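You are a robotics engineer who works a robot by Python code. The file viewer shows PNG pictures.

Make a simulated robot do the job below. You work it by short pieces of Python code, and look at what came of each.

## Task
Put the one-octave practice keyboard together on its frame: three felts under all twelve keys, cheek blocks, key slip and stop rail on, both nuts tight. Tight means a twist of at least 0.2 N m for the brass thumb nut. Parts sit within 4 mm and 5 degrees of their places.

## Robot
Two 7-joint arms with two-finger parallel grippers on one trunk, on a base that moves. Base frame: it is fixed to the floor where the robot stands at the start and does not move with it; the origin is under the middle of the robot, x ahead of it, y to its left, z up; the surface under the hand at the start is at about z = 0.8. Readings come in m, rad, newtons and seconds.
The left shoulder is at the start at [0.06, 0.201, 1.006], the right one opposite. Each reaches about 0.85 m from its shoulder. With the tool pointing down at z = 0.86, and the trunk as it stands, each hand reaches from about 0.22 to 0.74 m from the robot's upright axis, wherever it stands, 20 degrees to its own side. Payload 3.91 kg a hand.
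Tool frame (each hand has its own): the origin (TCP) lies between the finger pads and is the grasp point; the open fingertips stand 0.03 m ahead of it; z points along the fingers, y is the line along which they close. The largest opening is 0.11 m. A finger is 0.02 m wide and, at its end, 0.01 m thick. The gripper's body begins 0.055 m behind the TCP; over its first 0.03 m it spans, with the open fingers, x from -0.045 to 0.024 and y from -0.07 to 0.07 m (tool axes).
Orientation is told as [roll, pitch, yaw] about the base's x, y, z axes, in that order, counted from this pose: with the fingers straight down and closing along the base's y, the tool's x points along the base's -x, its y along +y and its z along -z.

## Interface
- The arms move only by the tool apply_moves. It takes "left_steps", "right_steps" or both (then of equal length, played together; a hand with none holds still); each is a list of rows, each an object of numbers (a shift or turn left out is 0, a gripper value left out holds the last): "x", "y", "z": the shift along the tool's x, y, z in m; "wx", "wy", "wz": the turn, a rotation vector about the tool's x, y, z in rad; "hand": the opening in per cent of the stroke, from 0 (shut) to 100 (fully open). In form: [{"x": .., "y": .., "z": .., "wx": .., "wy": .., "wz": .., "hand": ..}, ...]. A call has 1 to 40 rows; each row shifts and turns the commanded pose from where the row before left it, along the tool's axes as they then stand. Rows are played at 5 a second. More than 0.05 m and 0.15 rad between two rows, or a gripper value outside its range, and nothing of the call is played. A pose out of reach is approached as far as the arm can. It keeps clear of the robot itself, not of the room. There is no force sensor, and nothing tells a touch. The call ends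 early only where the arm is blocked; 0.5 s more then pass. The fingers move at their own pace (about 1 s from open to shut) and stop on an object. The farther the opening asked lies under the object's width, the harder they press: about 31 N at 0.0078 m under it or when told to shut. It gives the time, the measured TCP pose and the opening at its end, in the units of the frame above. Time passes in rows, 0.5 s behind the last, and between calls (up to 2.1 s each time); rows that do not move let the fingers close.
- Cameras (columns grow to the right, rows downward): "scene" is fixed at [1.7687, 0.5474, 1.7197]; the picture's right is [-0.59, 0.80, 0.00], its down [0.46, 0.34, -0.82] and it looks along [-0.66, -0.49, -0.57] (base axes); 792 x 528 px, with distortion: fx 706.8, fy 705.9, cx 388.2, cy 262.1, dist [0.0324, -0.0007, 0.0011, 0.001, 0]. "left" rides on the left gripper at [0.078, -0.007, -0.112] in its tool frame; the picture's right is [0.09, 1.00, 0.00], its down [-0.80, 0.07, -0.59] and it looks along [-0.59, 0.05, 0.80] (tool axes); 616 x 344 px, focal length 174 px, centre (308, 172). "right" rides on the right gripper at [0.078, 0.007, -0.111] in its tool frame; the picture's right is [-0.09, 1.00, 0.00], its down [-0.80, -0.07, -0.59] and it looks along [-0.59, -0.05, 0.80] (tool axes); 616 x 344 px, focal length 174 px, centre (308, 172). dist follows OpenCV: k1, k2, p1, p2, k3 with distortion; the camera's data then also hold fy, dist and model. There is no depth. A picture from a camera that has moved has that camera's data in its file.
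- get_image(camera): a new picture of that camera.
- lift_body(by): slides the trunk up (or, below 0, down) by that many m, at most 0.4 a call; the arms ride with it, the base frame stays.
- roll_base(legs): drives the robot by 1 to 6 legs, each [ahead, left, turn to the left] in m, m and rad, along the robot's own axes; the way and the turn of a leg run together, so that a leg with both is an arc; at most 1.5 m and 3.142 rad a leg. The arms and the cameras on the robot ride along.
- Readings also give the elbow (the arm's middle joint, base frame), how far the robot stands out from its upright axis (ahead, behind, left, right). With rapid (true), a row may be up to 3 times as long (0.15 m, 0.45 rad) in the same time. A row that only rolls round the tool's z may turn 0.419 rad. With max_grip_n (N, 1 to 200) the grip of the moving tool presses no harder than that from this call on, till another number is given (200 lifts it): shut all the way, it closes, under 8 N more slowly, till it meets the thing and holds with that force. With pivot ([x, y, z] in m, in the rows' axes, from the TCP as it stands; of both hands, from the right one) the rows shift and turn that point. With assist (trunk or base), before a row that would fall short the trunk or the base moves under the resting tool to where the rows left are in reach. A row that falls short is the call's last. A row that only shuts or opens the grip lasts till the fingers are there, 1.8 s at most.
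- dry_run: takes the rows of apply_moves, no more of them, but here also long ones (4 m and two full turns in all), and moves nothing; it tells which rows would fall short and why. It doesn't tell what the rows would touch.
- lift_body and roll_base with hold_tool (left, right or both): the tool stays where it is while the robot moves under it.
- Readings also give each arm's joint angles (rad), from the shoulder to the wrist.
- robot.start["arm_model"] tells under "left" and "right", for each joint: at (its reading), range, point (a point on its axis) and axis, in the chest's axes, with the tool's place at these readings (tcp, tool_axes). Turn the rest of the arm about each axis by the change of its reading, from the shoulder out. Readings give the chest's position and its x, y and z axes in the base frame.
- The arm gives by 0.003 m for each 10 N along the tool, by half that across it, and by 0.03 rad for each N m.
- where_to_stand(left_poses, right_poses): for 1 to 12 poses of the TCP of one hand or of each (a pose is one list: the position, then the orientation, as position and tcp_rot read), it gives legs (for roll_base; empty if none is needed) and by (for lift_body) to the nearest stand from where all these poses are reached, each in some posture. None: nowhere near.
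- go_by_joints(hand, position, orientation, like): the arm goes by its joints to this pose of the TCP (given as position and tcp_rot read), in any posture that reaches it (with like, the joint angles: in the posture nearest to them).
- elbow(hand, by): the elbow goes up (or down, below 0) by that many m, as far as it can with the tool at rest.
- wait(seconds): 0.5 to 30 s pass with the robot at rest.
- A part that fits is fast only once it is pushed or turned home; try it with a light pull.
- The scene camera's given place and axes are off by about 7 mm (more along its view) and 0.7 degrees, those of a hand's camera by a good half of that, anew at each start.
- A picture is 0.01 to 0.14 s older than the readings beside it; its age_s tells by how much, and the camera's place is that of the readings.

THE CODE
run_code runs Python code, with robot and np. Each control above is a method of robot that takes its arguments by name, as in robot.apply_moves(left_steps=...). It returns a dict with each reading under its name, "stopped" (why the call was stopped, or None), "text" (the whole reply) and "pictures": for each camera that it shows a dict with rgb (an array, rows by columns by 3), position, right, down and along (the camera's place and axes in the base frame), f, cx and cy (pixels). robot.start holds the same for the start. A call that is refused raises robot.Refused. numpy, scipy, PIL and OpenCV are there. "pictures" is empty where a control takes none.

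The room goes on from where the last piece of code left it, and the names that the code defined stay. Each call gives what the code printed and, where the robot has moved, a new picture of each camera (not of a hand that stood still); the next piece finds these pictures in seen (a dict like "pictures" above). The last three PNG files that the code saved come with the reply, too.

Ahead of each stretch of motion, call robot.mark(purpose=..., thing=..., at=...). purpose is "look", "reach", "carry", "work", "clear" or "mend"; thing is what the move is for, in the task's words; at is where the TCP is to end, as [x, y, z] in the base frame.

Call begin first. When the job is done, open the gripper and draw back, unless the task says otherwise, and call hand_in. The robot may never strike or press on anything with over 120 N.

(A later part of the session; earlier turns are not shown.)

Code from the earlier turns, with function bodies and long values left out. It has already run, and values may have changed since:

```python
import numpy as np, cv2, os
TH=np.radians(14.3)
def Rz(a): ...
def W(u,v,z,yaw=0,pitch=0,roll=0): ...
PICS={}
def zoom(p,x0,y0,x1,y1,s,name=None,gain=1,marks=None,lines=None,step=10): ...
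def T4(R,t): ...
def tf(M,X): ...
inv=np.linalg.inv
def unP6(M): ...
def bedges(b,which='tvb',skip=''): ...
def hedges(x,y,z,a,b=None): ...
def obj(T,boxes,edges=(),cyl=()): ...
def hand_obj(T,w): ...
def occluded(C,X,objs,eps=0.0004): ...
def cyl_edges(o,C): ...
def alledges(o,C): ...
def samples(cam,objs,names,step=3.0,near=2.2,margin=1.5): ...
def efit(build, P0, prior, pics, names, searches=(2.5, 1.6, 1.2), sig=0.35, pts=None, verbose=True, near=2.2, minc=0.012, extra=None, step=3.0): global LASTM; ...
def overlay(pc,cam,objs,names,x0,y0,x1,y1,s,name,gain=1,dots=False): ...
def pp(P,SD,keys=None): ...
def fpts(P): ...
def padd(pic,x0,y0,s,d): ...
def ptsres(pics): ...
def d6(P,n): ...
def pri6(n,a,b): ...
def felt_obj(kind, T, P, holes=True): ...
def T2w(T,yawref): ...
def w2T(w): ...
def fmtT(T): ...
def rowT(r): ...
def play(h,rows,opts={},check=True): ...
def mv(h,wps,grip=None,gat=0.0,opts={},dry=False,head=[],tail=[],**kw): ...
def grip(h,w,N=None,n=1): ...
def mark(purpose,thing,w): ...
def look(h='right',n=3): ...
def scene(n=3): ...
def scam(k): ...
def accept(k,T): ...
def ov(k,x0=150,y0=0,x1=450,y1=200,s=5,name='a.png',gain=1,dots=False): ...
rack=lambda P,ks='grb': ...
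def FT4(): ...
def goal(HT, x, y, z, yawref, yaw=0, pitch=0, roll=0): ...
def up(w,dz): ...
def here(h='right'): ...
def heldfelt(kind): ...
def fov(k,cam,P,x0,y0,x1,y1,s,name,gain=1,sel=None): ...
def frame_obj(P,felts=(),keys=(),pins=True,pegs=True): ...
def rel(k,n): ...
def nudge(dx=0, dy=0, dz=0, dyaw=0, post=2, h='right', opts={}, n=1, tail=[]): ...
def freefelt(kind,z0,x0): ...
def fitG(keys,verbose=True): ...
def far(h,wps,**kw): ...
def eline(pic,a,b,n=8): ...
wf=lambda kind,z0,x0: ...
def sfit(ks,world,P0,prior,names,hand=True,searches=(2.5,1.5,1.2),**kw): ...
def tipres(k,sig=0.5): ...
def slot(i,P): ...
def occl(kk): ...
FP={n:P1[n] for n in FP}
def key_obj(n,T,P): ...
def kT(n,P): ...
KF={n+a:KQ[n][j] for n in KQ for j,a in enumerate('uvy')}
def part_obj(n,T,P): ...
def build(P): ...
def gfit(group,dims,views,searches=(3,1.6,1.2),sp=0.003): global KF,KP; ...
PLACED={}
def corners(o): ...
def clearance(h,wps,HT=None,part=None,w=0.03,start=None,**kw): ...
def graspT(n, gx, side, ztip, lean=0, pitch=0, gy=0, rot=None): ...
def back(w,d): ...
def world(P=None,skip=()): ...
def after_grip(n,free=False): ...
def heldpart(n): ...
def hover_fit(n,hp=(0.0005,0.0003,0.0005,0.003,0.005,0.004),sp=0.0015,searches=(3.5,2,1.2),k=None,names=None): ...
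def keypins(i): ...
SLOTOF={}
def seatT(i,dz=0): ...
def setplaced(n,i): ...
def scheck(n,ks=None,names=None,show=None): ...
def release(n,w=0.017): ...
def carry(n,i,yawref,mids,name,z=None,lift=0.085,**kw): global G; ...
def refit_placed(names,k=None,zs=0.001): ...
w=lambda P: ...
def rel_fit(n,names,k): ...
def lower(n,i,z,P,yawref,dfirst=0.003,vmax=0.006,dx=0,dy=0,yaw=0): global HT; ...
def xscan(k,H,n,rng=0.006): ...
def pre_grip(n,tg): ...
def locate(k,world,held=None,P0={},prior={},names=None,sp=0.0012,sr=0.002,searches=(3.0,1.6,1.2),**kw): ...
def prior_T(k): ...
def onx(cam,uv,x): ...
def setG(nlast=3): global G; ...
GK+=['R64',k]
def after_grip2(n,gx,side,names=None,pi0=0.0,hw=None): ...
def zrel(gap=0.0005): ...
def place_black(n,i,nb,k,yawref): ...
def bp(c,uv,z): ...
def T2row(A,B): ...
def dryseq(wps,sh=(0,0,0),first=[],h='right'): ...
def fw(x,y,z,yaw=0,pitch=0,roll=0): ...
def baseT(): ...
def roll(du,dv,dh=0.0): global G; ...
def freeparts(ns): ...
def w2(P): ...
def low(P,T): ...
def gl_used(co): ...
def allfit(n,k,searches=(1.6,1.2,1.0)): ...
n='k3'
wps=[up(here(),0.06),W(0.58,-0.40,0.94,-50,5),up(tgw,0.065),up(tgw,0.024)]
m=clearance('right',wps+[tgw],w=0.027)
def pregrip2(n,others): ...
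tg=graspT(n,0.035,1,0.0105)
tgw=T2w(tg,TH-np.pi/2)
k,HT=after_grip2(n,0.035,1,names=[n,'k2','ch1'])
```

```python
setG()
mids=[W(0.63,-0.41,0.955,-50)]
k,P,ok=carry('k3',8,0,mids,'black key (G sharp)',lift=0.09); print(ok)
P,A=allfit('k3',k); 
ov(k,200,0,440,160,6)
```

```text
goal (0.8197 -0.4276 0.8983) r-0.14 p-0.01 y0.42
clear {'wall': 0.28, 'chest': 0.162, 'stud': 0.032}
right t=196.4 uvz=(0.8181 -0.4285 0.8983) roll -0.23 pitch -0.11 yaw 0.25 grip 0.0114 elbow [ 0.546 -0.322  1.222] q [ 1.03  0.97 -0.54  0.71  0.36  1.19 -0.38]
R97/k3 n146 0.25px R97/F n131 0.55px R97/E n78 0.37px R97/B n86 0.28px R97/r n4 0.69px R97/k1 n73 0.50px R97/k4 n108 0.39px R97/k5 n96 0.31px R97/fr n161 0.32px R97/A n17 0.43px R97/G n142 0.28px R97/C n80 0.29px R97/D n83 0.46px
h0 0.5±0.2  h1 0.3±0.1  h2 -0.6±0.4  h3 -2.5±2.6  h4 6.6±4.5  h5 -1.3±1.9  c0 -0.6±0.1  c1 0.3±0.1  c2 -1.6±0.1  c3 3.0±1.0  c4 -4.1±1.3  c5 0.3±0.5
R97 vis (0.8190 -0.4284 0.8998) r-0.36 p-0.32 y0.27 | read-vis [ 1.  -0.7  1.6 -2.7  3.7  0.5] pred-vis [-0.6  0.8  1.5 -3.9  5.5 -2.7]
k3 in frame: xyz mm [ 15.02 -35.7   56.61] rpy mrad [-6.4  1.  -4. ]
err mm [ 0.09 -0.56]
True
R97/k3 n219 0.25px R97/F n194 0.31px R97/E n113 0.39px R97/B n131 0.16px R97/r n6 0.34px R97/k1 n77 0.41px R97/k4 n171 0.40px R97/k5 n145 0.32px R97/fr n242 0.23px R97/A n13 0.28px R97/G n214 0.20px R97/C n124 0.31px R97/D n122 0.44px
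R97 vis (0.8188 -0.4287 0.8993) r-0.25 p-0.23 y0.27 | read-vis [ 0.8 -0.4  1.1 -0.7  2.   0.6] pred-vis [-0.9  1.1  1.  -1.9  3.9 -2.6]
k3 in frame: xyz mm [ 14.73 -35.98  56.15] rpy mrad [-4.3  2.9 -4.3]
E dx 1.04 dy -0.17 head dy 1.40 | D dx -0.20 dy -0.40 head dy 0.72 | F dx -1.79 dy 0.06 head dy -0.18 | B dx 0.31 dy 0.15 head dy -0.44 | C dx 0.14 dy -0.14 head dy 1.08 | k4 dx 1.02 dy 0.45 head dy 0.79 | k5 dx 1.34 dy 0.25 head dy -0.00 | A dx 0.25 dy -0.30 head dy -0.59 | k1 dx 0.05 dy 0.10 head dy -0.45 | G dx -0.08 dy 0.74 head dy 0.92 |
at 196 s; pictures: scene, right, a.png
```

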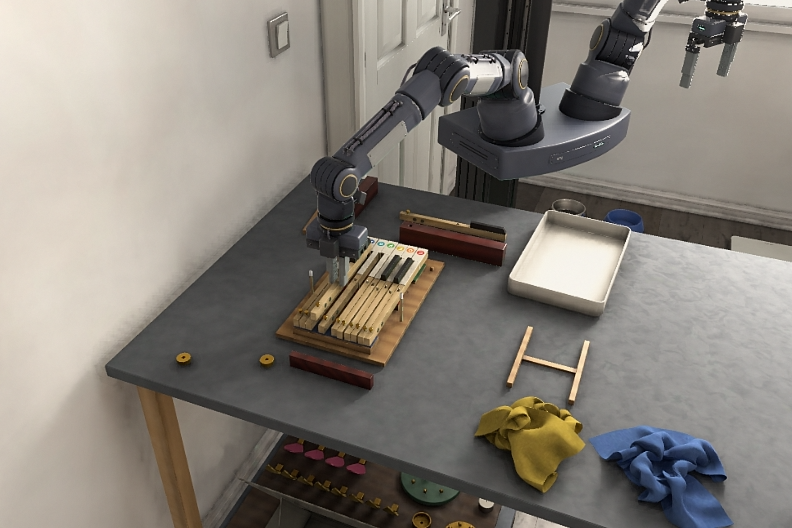

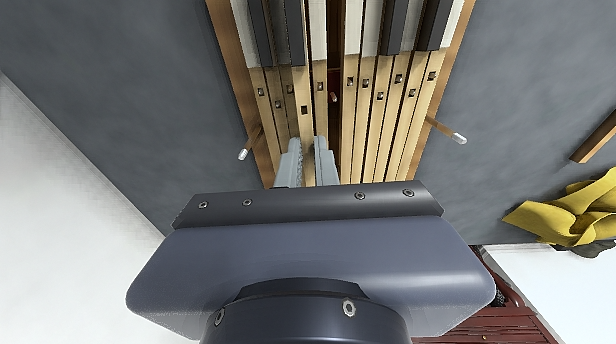

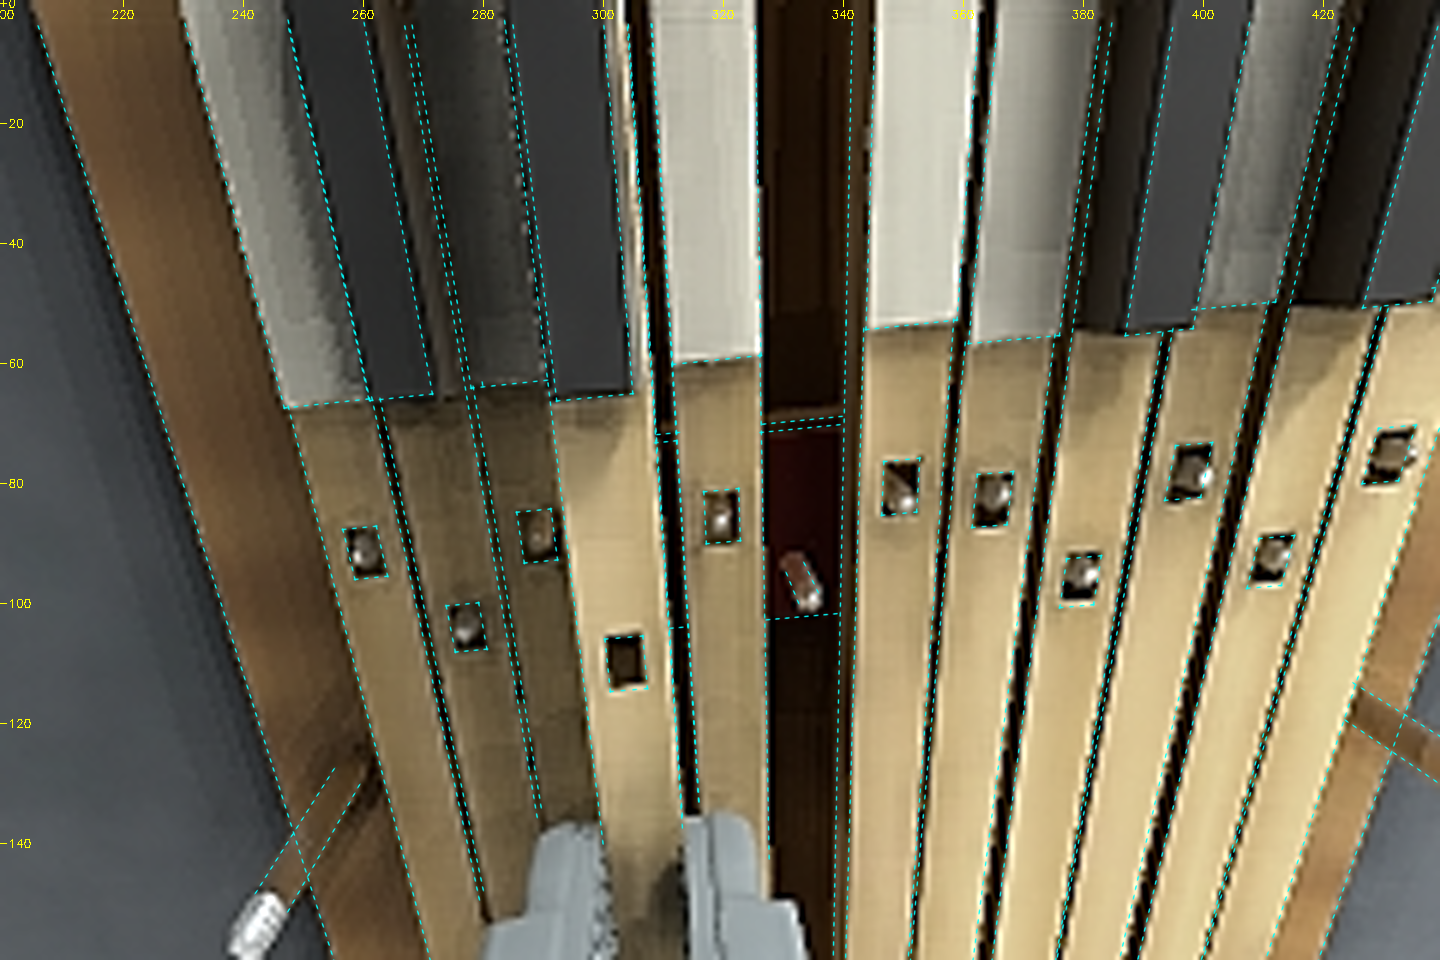

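```python
mark('carry','black key (G sharp)',up(here(),-0.02))
HT=HT@d6(P,'h'); z=zrel(); HT=HT@inv(d6(P,'h'))
lower('k3',8,z,P,0,dfirst=0.002,dx=0.0003,vmax=0.005,dy=0.0001,yaw=0.0)
k,P,A=hover_fit('k3'); print(z)
ov(k,200,0,440,160,5)
```

```text
right t=198.0 uvz=(0.8182 -0.4263 0.8789) roll -0.17 pitch 0.06 yaw 0.77 grip 0.0114 elbow [ 0.55  -0.326  1.208] q [ 1.04  1.01 -0.53  0.7   0.37  1.16 -0.39]
R98/k3 n82 0.25px R98/F n150 0.32px R98/E n84 0.34px R98/B n78 0.14px R98/r n4 0.83px R98/k1 n33 0.57px R98/k4 n119 0.47px R98/k5 n100 0.35px R98/fr n170 0.26px R98/A n35 0.44px R98/G n101 0.20px R98/C n83 0.36px R98/D n83 0.45px
h0 -0.1±0.2  h1 -0.0±0.1  h2 -0.5±0.4  h3 -2.1±2.6  h4 3.8±4.5  h5 0.3±1.5  c0 0.2±0.1  c1 0.1±0.0  c2 -0.2±0.1  c3 1.3±0.8  c4 -2.0±1.2  c5 -0.9±0.4
R98 vis (0.8187 -0.4271 0.8788) r-0.25 p-0.14 y0.77 | read-vis [-0.1  0.1  0.1 -1.7  3.1 -0.3] pred-vis [-0.5 -0.6  0.7 -0.  -1.4  4.4]
k3 in frame: xyz mm [ 14.61 -34.65  35.16] rpy mrad [-6.4  8.1  4.7]
0.034911973516673384
at 198 s; pictures: scene, right, a.png
```

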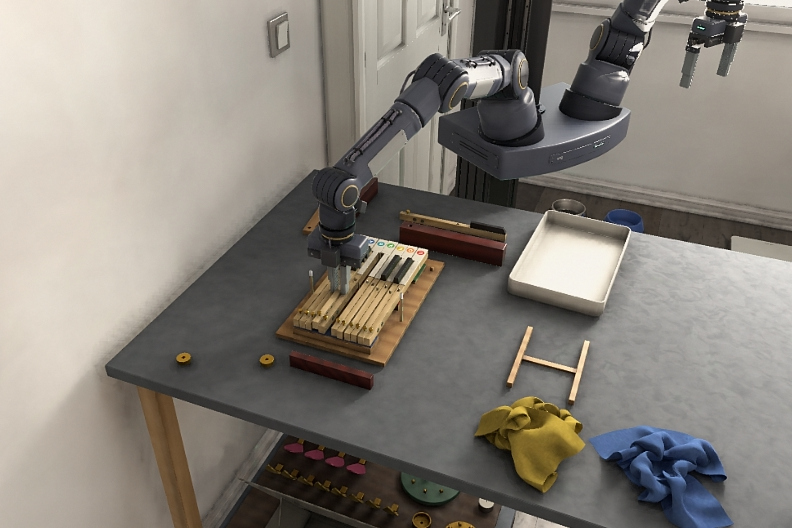

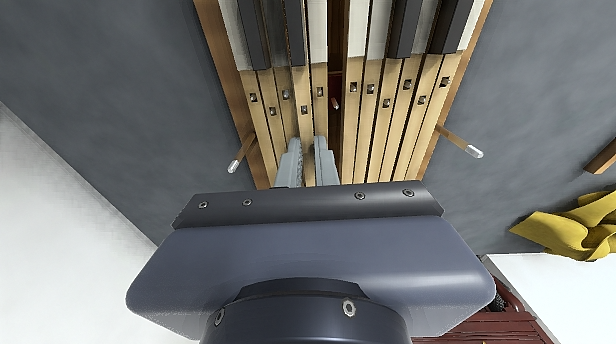

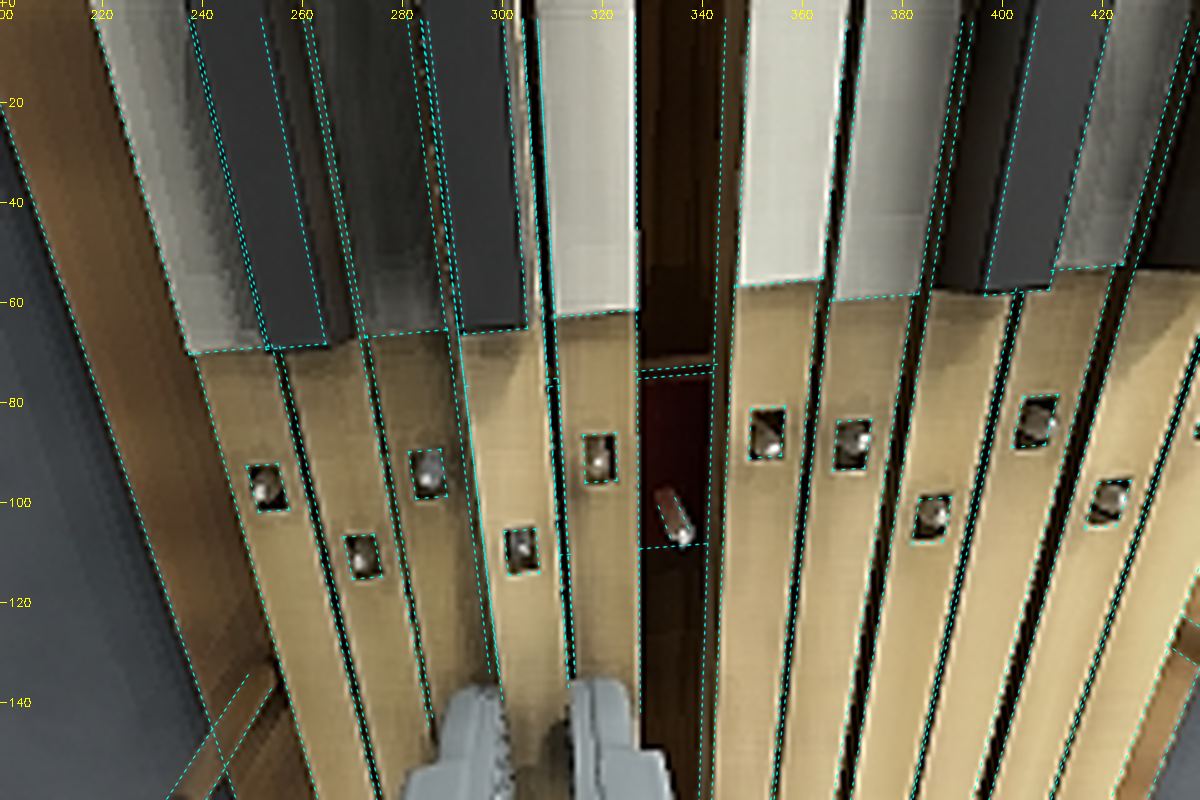

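```python
release('black key (G sharp)'); setplaced('k3',8)
k=refit_placed(['k3'],zs=0.004); GK.append(k)
ov(k,200,0,440,160,5)
```

```text
right t=198.8 uvz=(0.8182 -0.4265 0.8789) roll -0.17 pitch 0.06 yaw 0.77 grip 0.0170 elbow [ 0.552 -0.324  1.206] q [ 1.04  1.01 -0.53  0.7   0.36  1.16 -0.38]
R99/k3 n67 0.32px R99/F n141 0.32px R99/E n84 0.34px R99/B n75 0.18px R99/r n5 0.49px R99/k1 n31 0.52px R99/k4 n118 0.46px R99/k5 n100 0.34px R99/fr n170 0.25px R99/A n34 0.42px R99/G n62 0.38px R99/C n82 0.34px R99/D n83 0.44px
k3_0 0.3±0.2  k3_1 0.7±0.1  k3_2 -3.2±1.1  k3_5 1.9±1.6
R99 vis (0.8188 -0.4273 0.8788) r-0.27 p-0.10 y0.76 | read-vis [-0.1  0.2  0.1 -1.5  2.8 -0.4] pred-vis [ 0.1  0.3  0.  -0.3 -0.8 -0.2]
at 199 s; pictures: scene, right, a.png
```

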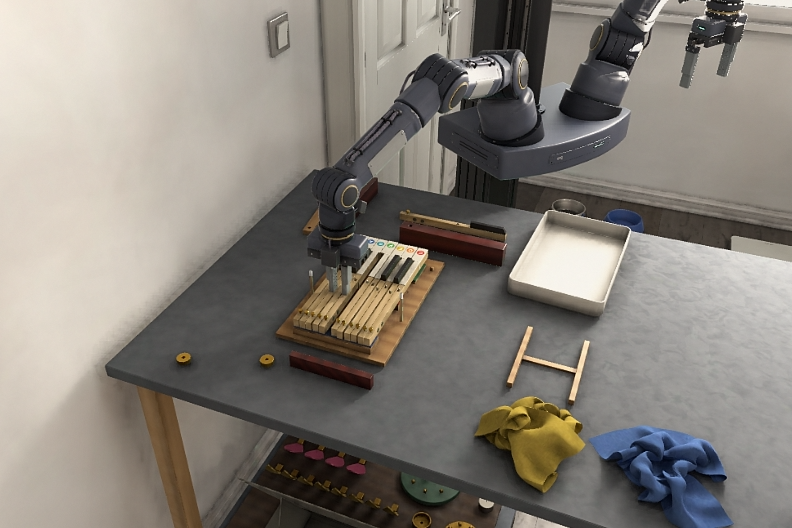

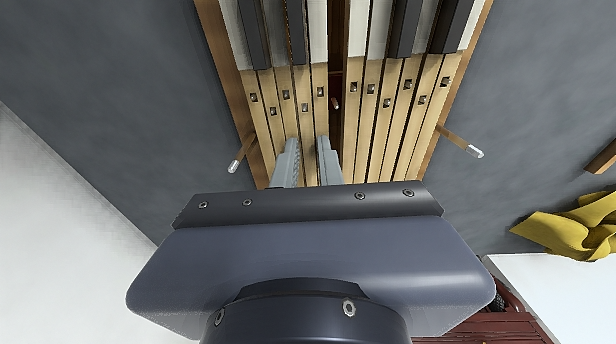

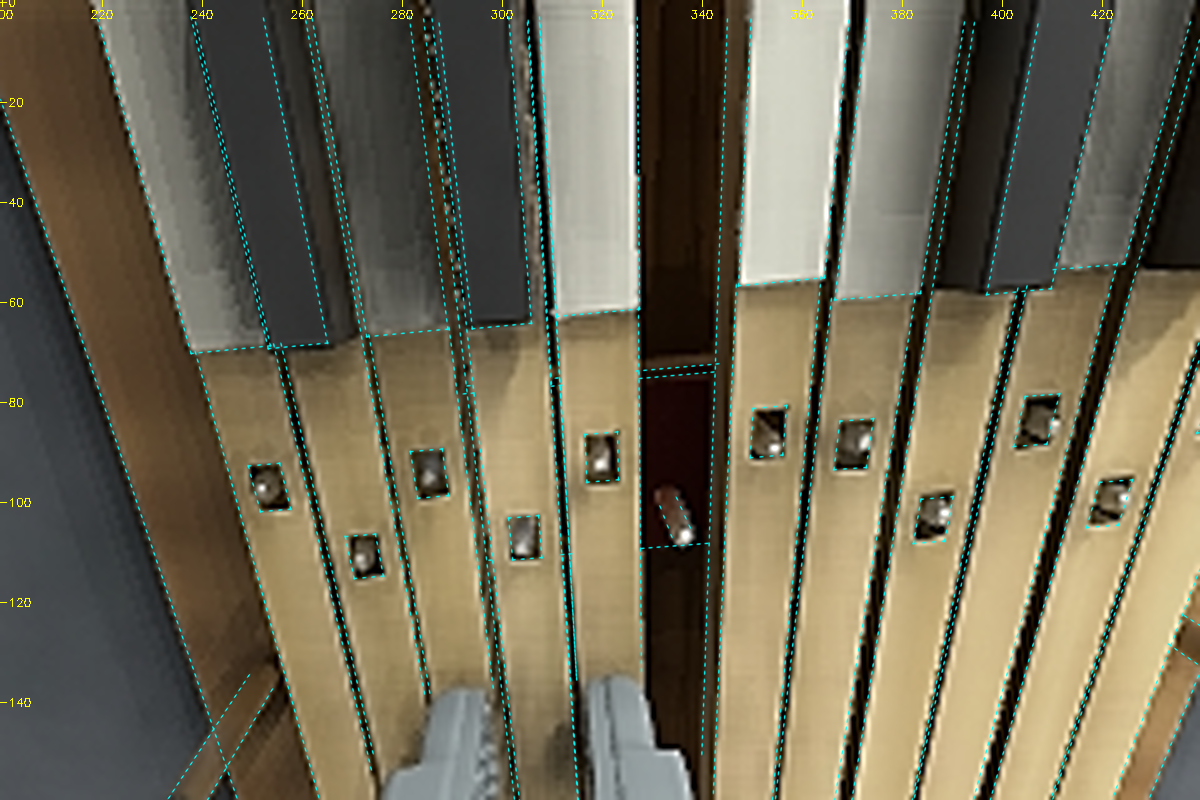

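```python
PLACED['k3']=seatT(8)@T4(Rz(0.0019),[0.0003,0.0007,0])
setG(); n='k2'; tg=graspT(n,0.035,1,0.0100); tgw=T2w(tg,TH-np.pi/2)
wps=[up(here(),0.05),W(0.60,-0.38,0.94,-50),up(tgw,0.065),up(tgw,0.024)]
m=clearance('right',wps+[tgw],w=0.028); assert m['chest']>0.02 and m['stud']>0.01
mark('reach','black key (F sharp)',tgw); far('right',wps,grip=0.028,gat=0.4,post=2)
k=pregrip2(n,['ch1']); ov(k,130,0,490,240,3)
ks=scheck('k3'); scheck('G',ks); zoom(PICS[ks],270,220,460,370,6,'b.png')
```

```text
clear {'wall': 0.3, 'chest': 0.11, 'stud': 0.031}
right t=203.0 uvz=(0.4324 -0.3319 0.8610) roll 0.17 pitch -0.06 yaw -89.41 grip 0.0279 elbow [ 0.437 -0.346  1.378] q [ 1.08  0.39 -0.19  2.46  0.92 -0.05  0.38]
R100/k2 n184 0.27px R100/ch1 n180 0.20px
k2u 432.6±0.8  k2v -299.7±0.9  k2y -1567.0±2.4  ch1u 525.0±0.8  ch1v -385.5±1.5  ch1y -1580.3±2.8
R100 vis (0.4326 -0.3326 0.8613) r0.01 p-0.05 y-89.47 | read-vis [ 0.2 -0.2  0.2 -2.   0.4 -0.8] pred-vis [-1.7  0.  -3.   0.2  0.9  3.8]
tips in part frame [33.  -0.2 31. ]
S101/fr n180 0.37px S101/k3 n74 0.33px
x -0.6±1.0  y 0.1±0.5  z 0.0±0.9  ro 18.3±16.6  pi 2.0±4.1  ya 6.0±2.9
S101/fr n179 0.35px S101/G n108 0.36px
x -0.6±1.0  y 0.1±0.5  z -0.3±0.8  ro -7.0±14.0  pi 2.0±2.7  ya 7.0±1.9
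at 203 s; pictures: scene, right, a.png, b.png
```

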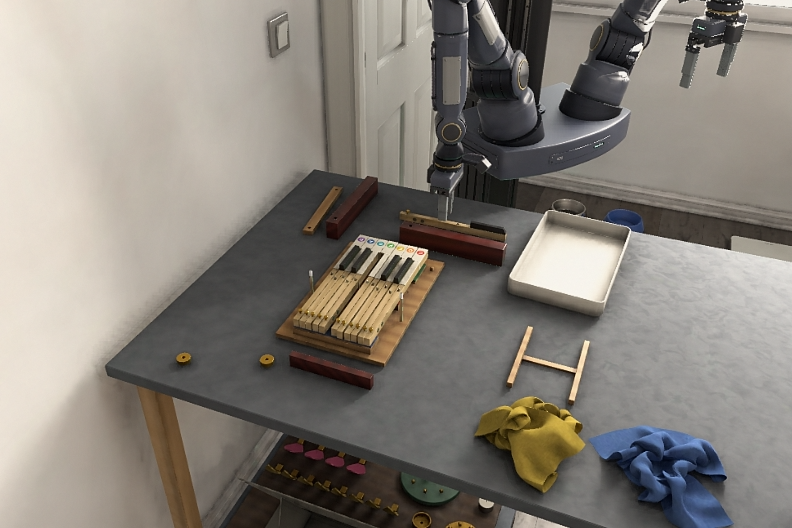

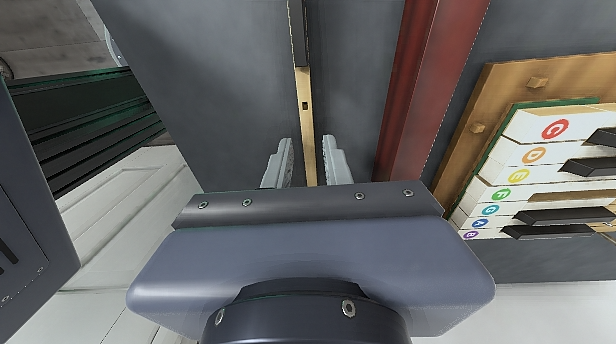

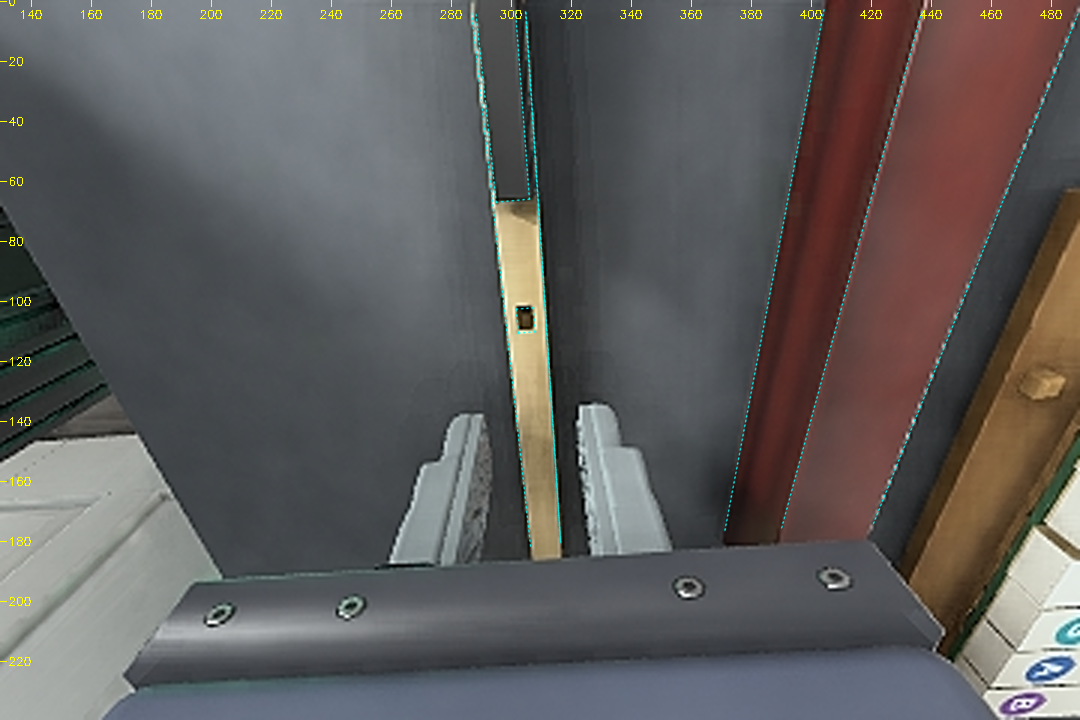

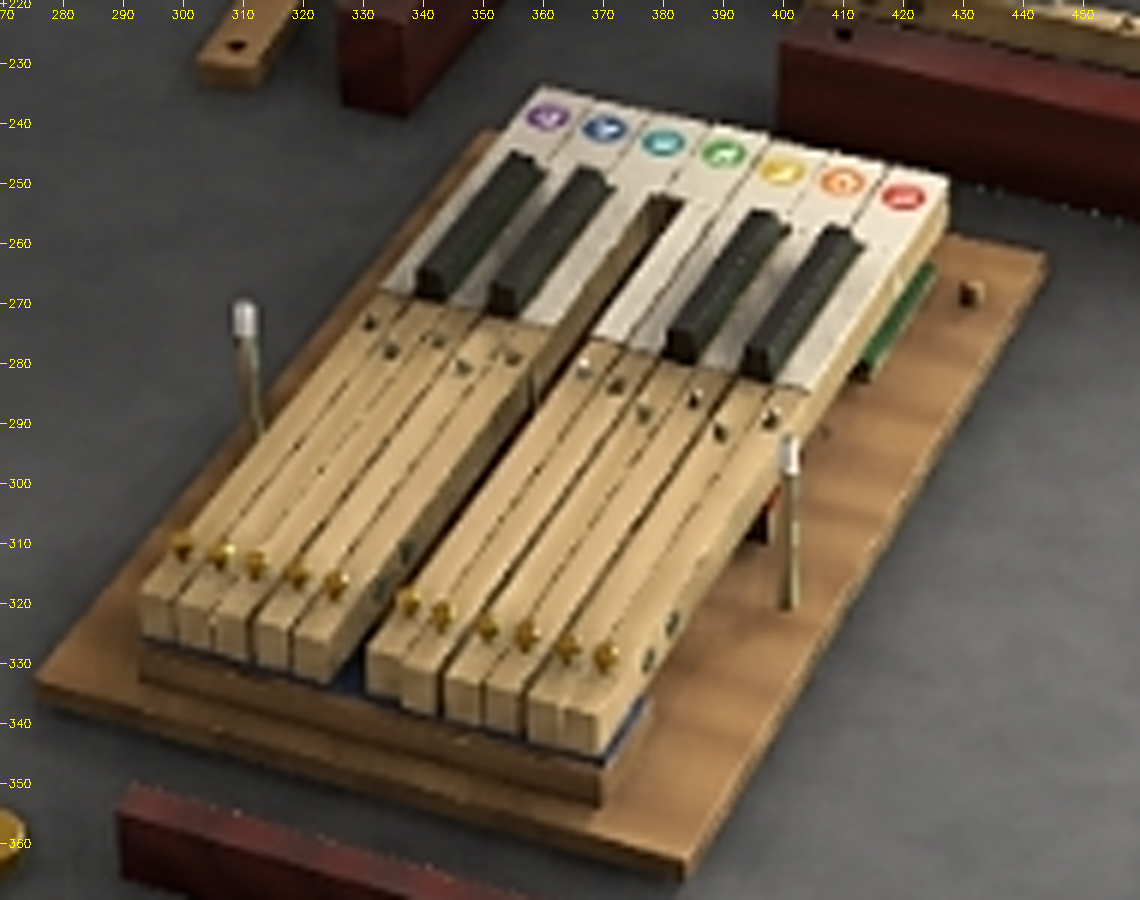

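```python
tg=graspT(n,0.035,1,0.0100); tgw=T2w(tg,TH-np.pi/2)
mv('right',[tgw],vmax=0.012,post=1,tail=[dict(hand=0.0)])
k,HT=after_grip2(n,0.035,1,names=[n,'ch1']); GK.append(k); print(np.round(HT,4)); print(zrel()); ov(k,130,0,490,240,3)
```

```text
right t=204.9 uvz=(0.4341 -0.3355 0.8418) roll -0.06 pitch -0.17 yaw -89.82 grip 0.0110 elbow [ 0.45  -0.374  1.356] q [ 1.26  0.47 -0.01  2.43  0.84 -0.14  0.44]
xscan -1.7 mm score 2.70
R102/k2 n149 0.28px R102/ch1 n180 0.21px
x 1.6±0.2  y -0.2±0.1  z 41.3±0.4  ro 1.0±3.7  pi 3.6±4.9  ya -0.7±1.9  c0 -0.0±1.2  c1 1.3±0.3  c2 0.1±0.4  c3 1.6±1.8  c4 -0.1±1.8  c5 0.9±1.6
R102 vis (0.4345 -0.3350 0.8414) r-0.14 p-0.10 y-89.91 | read-vis [-0.1 -1.2 -0.6 -1.3 -0.4 -0.5] pred-vis [ 0.3 -1.8  1.1 -2.5  1.8 -2.2]
xscan -0.2 mm score 2.76
grip depth mm 5.1
[[-1.00e+00 -7.00e-04 -3.60e-03  3.68e-02]
 [-7.00e-04  1.00e+00 -1.00e-03 -2.00e-04]
 [ 3.60e-03 -1.00e-03 -1.00e+00  4.12e-02]
 [ 0.00e+00  0.00e+00  0.00e+00  1.00e+00]]
0.03648935080037237
at 205 s; pictures: scene, right, a.png
```

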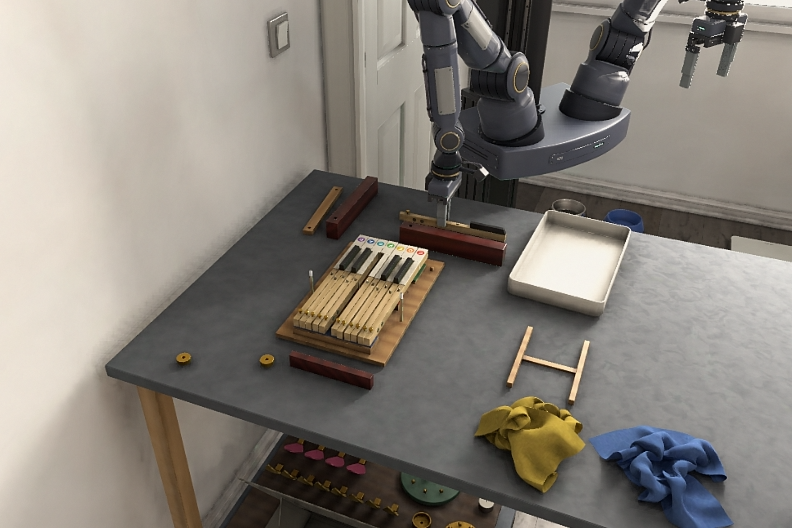

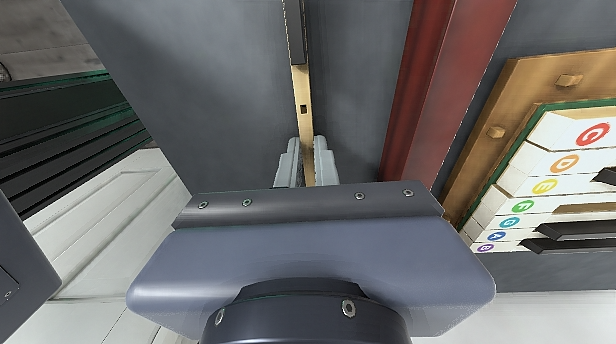

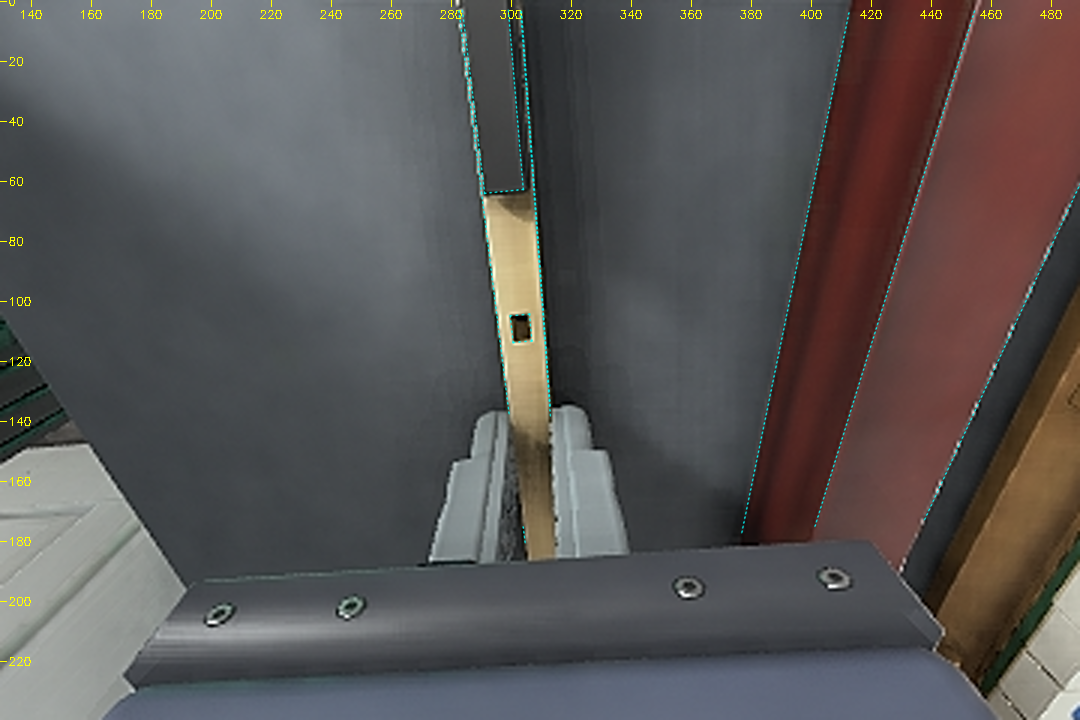

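```python
setG()
mids=[W(0.62,-0.37,0.955,-50)]
k,P,ok=carry('k2',6,0,mids,'black key (F sharp)',lift=0.09); print(ok)
P,A=allfit('k2',k)
for m in ('F','G'):
    B=inv(FT4())@PLACED[m]; print(m,[round((tf(B,[x,0,0])[1]-slot(SLOTOF[m],FP))*1000,2) for x in (-0.1,0,0.15)])
ov(k,200,0,440,160,6)
```

```text
goal (0.8204 -0.4009 0.8975) r-0.06 p-0.21 y0.34
clear {'wall': 0.326, 'chest': 0.113, 'stud': 0.058}
right t=209.2 uvz=(0.8193 -0.4004 0.8960) roll -0.06 pitch 0.06 yaw 0.43 grip 0.0110 elbow [ 0.546 -0.305  1.228] q [ 0.97  0.97 -0.56  0.75  0.37  1.17 -0.35]
R103/k3 n54 0.34px R103/F n11 0.28px R103/E n45 0.35px R103/B n74 0.16px R103/r n2 0.53px R103/k1 n55 0.50px R103/k4 n109 0.39px R103/k5 n108 0.32px R103/fr n159 0.20px R103/A n34 0.23px R103/G n8 0.57px R103/C n79 0.27px R103/k2 n57 0.33px R103/D n83 0.44px
h0 0.5±0.2  h1 0.3±0.1  h2 -0.6±0.4  h3 -1.8±2.9  h4 6.6±4.6  h5 -3.8±2.2  c0 0.1±0.1  c1 -0.4±0.1  c2 -0.7±0.1  c3 -0.1±1.0  c4 -0.4±1.3  c5 -0.1±0.4
R103 vis (0.8199 -0.4012 0.8977) r-0.01 p-0.06 y0.42 | read-vis [ 0.1  0.4  0.8 -0.2  1.4 -0.3] pred-vis [-0.5  0.4  0.2  0.9 -2.6  1.4]
k2 in frame: xyz mm [14.77 -8.4  55.6 ] rpy mrad [-1.   9.2 -2.4]
err mm [-0.16 -0.04]
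True
R103/k3 n73 0.45px R103/F n24 0.23px R103/E n88 0.23px R103/B n111 0.17px R103/r n2 0.60px R103/k1 n81 0.45px R103/k4 n175 0.38px R103/k5 n179 0.31px R103/fr n237 0.18px R103/A n44 0.27px R103/G n12 0.36px R103/C n129 0.33px R103/k2 n81 0.33px R103/D n115 0.35px
R103 vis (0.8198 -0.4012 0.8975) r-0.05 p-0.11 y0.39 | read-vis [-0.1  0.3  0.7 -1.   2.3 -0.8] pred-vis [-0.7  0.3  0.1  0.1 -1.7  1. ]
k2 in frame: xyz mm [14.72 -8.37 55.39] rpy mrad [-1.8  8.6 -3.1]
E dx 0.88 dy -0.21 head dy 0.28 | D dx -0.37 dy -0.36 head dy 0.62 | F dx -1.82 dy 0.27 head dy -0.23 | B dx 0.17 dy 0.25 head dy -0.27 | C dx 0.08 dy -0.45 head dy 1.04 | k4 dx 1.11 dy 0.50 head dy 1.00 | k5 dx 1.17 dy 0.32 head dy -0.01 | A dx 0.05 dy -0.14 head dy -0.91 | k1 dx -0.10 dy 0.41 head dy -0.32 | G dx 0.26 dy 0.71 head dy 0.87 | k3 dx 0.05 dy 0.55 head dy 0.71 | 
F [np.float64(-0.1), np.float64(0.27), np.float64(0.84)]
G [np.float64(0.83), np.float64(0.71), np.float64(0.54)]
at 209 s; pictures: scene, right, a.png
```

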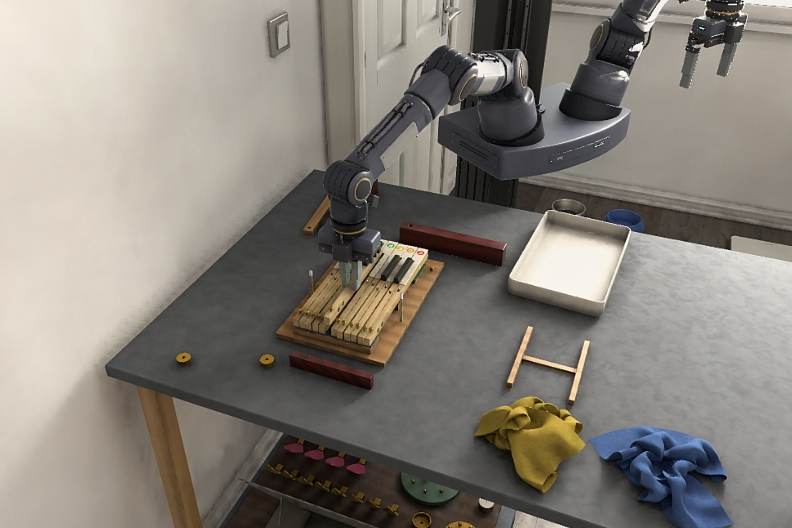

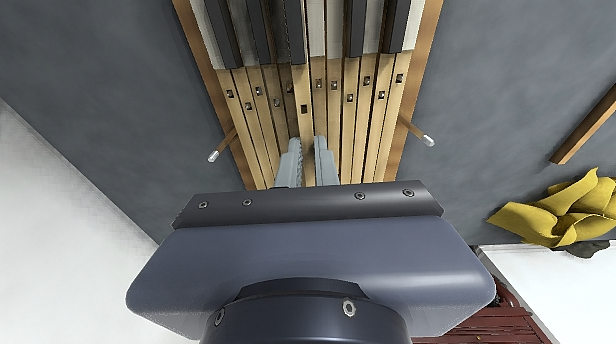

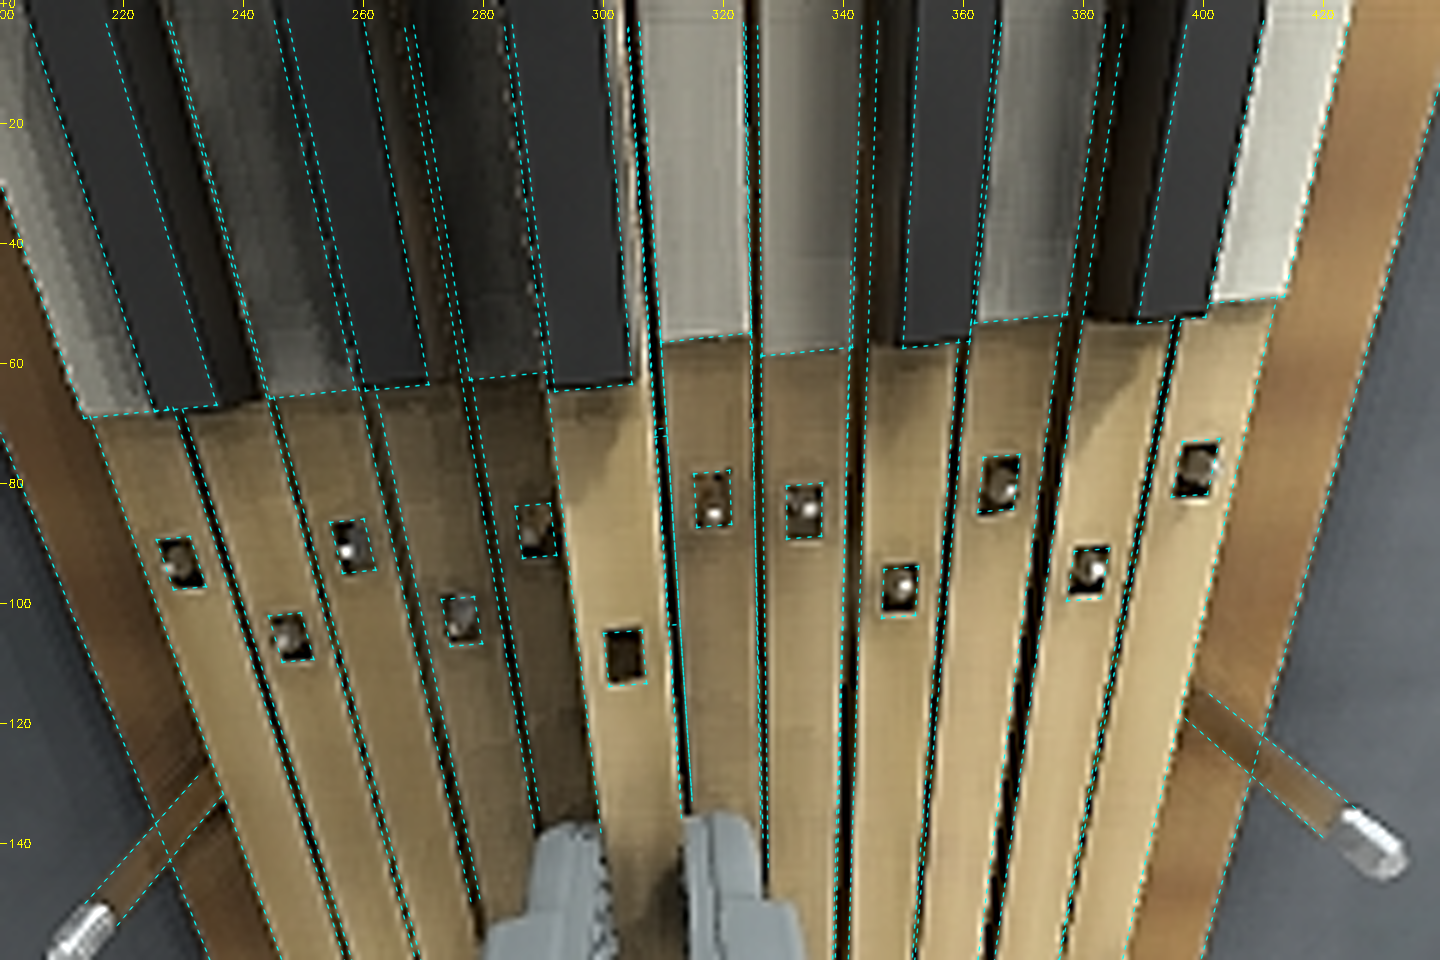

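```python
mark('carry','black key (F sharp)',up(here(),-0.02))
HT=HT@d6(P,'h'); z=zrel(); HT=HT@inv(d6(P,'h'))
lower('k2',6,z,P,0,dfirst=0.002,dx=0.0003,vmax=0.005,dy=0.0002,yaw=-0.001)
k,P,A=hover_fit('k2'); print(z)
ov(k,200,0,440,160,5)
```

```text
right t=210.8 uvz=(0.8205 -0.3996 0.8780) roll 0.06 pitch -0.17 yaw 0.43 grip 0.0110 elbow [ 0.549 -0.308  1.216] q [ 0.98  1.   -0.55  0.74  0.37  1.14 -0.35]
R104/k3 n53 0.50px R104/F n27 0.29px R104/E n88 0.29px R104/B n79 0.16px R104/r n1 0.29px R104/k1 n56 0.54px R104/k4 n118 0.40px R104/k5 n141 0.38px R104/fr n168 0.20px R104/A n37 0.26px R104/G n19 0.41px R104/C n86 0.35px R104/k2 n39 0.26px R104/D n92 0.35px
h0 -0.1±0.2  h1 0.1±0.1  h2 -0.5±0.4  h3 -0.7±2.9  h4 4.2±4.5  h5 0.4±1.8  c0 0.0±0.0  c1 0.2±0.1  c2 -0.4±0.1  c3 0.8±0.9  c4 -0.4±1.3  c5 1.3±0.4
R104 vis (0.8201 -0.4009 0.8785) r0.00 p-0.16 y0.36 | read-vis [-0.  -0.3  0.4 -1.3  0.2 -0.9] pred-vis [-0.1  0.   0.7  0.9  0.9 -2.6]
k2 in frame: xyz mm [15.04 -7.99 35.82] rpy mrad [-1.5 11.8 -3.2]
0.03573371215455451
at 211 s; pictures: scene, right, a.png
```

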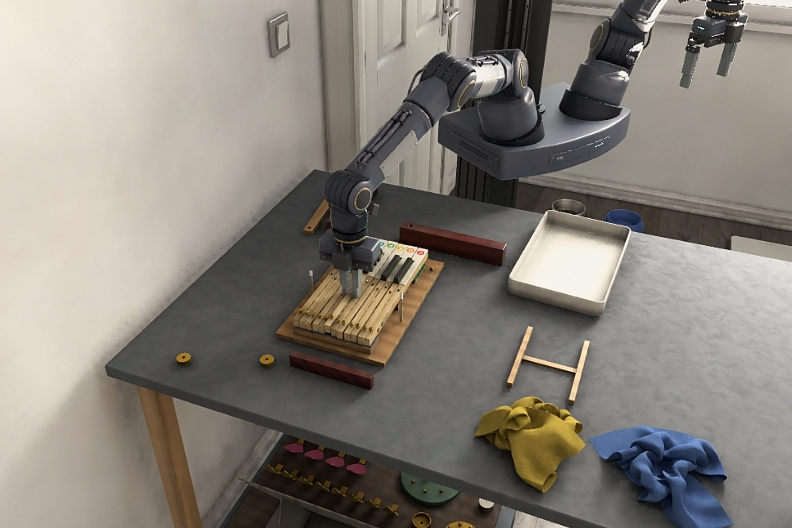

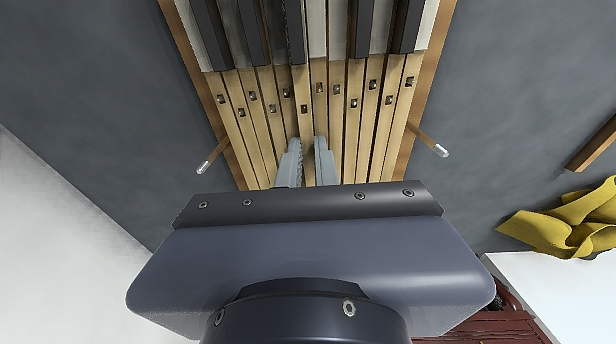

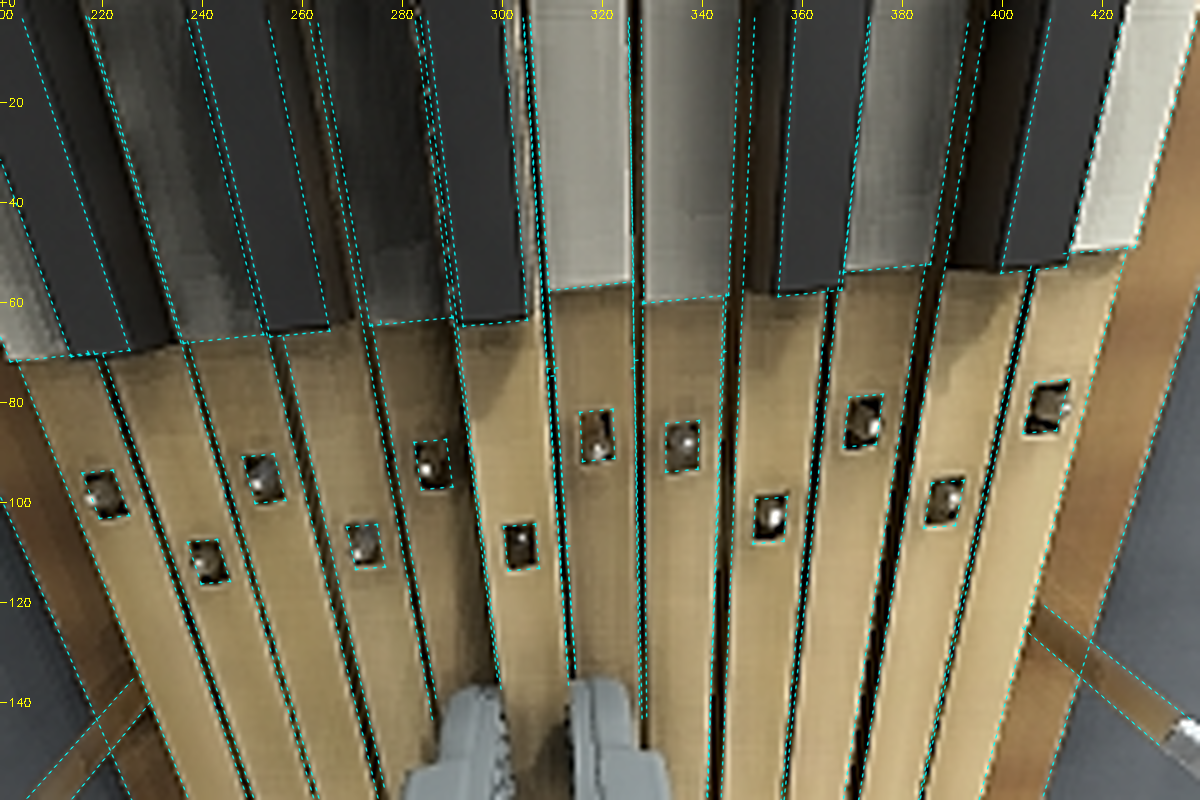

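```python
release('black key (F sharp)'); setplaced('k2',6)
k=refit_placed(['k2'],zs=0.002); GK.append(k)
ov(k,200,0,440,160,5)
setG()
def cw(n,gx,yawdeg,zt=0.037):
    t=graspT(n,gx,-1,zt); return T2w(t,TH+np.radians(yawdeg))
c2=cw('ch2',-0.075,-180); c1=cw('ch1',-0.075,-270)
print(fmtT(w2T(c2)),fmtT(w2T(c1)),np.degrees(c1[5]-TH))
R_=lambda z:fw(0.0507-0.075,-0.0986,z,-179.7); L_=lambda z:fw(0.0507-0.075,0.0986,z,-179.7)
mid=lambda a,b:(a+b)/2
seq=[up(here(),0.06),mid(up(here(),0.06),up(c2,0.08)),up(c2,0.08),c2,up(c2,0.09),R_(0.16),R_(0.077),R_(0.15),up(c1,0.08),c1,up(c1,0.09),L_(0.16),L_(0.077),L_(0.15)]
dryseq(seq)
```

```text
right t=211.5 uvz=(0.8203 -0.4019 0.8775) roll 0.06 pitch -0.06 yaw 0.43 grip 0.0173 elbow [ 0.549 -0.31   1.212] q [ 0.98  1.   -0.55  0.74  0.37  1.14 -0.35]
R105/k3 n51 0.52px R105/F n27 0.66px R105/E n86 0.47px R105/B n79 0.18px R105/r n1 0.76px R105/k1 n56 0.55px R105/k4 n118 0.40px R105/k5 n127 0.46px R105/fr n170 0.19px R105/A n35 0.24px R105/G n29 0.47px R105/C n86 0.33px R105/k2 n44 0.27px R105/D n93 0.38px
k2_0 1.0±0.2  k2_1 0.4±0.1  k2_2 -3.0±0.9  k2_5 -3.1±1.4
R105 vis (0.8200 -0.4015 0.8784) r-0.05 p-0.17 y0.38 | read-vis [-0.5 -0.8  0.2 -1.7  1.2 -0.9] pred-vis [-0.2  0.6 -0.1 -0.9  0.1  0.2]
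(0.4870 -0.5619 0.8673) r0.00 p0.00 y-179.47 (0.5257 -0.3105 0.8673) r0.00 p0.00 y89.46 -270.5434347822938
right hand would fall short: row 9, 10, 11, 12 (row 9: joint 7 at its end (1 is at the shoulder); short by 0.083 m and 0.471 rad; another posture of the arm reaches the last pose; with assist the robot looks for a place from which the rows are in reach)
at 212 s; pictures: scene, right, a.png
```

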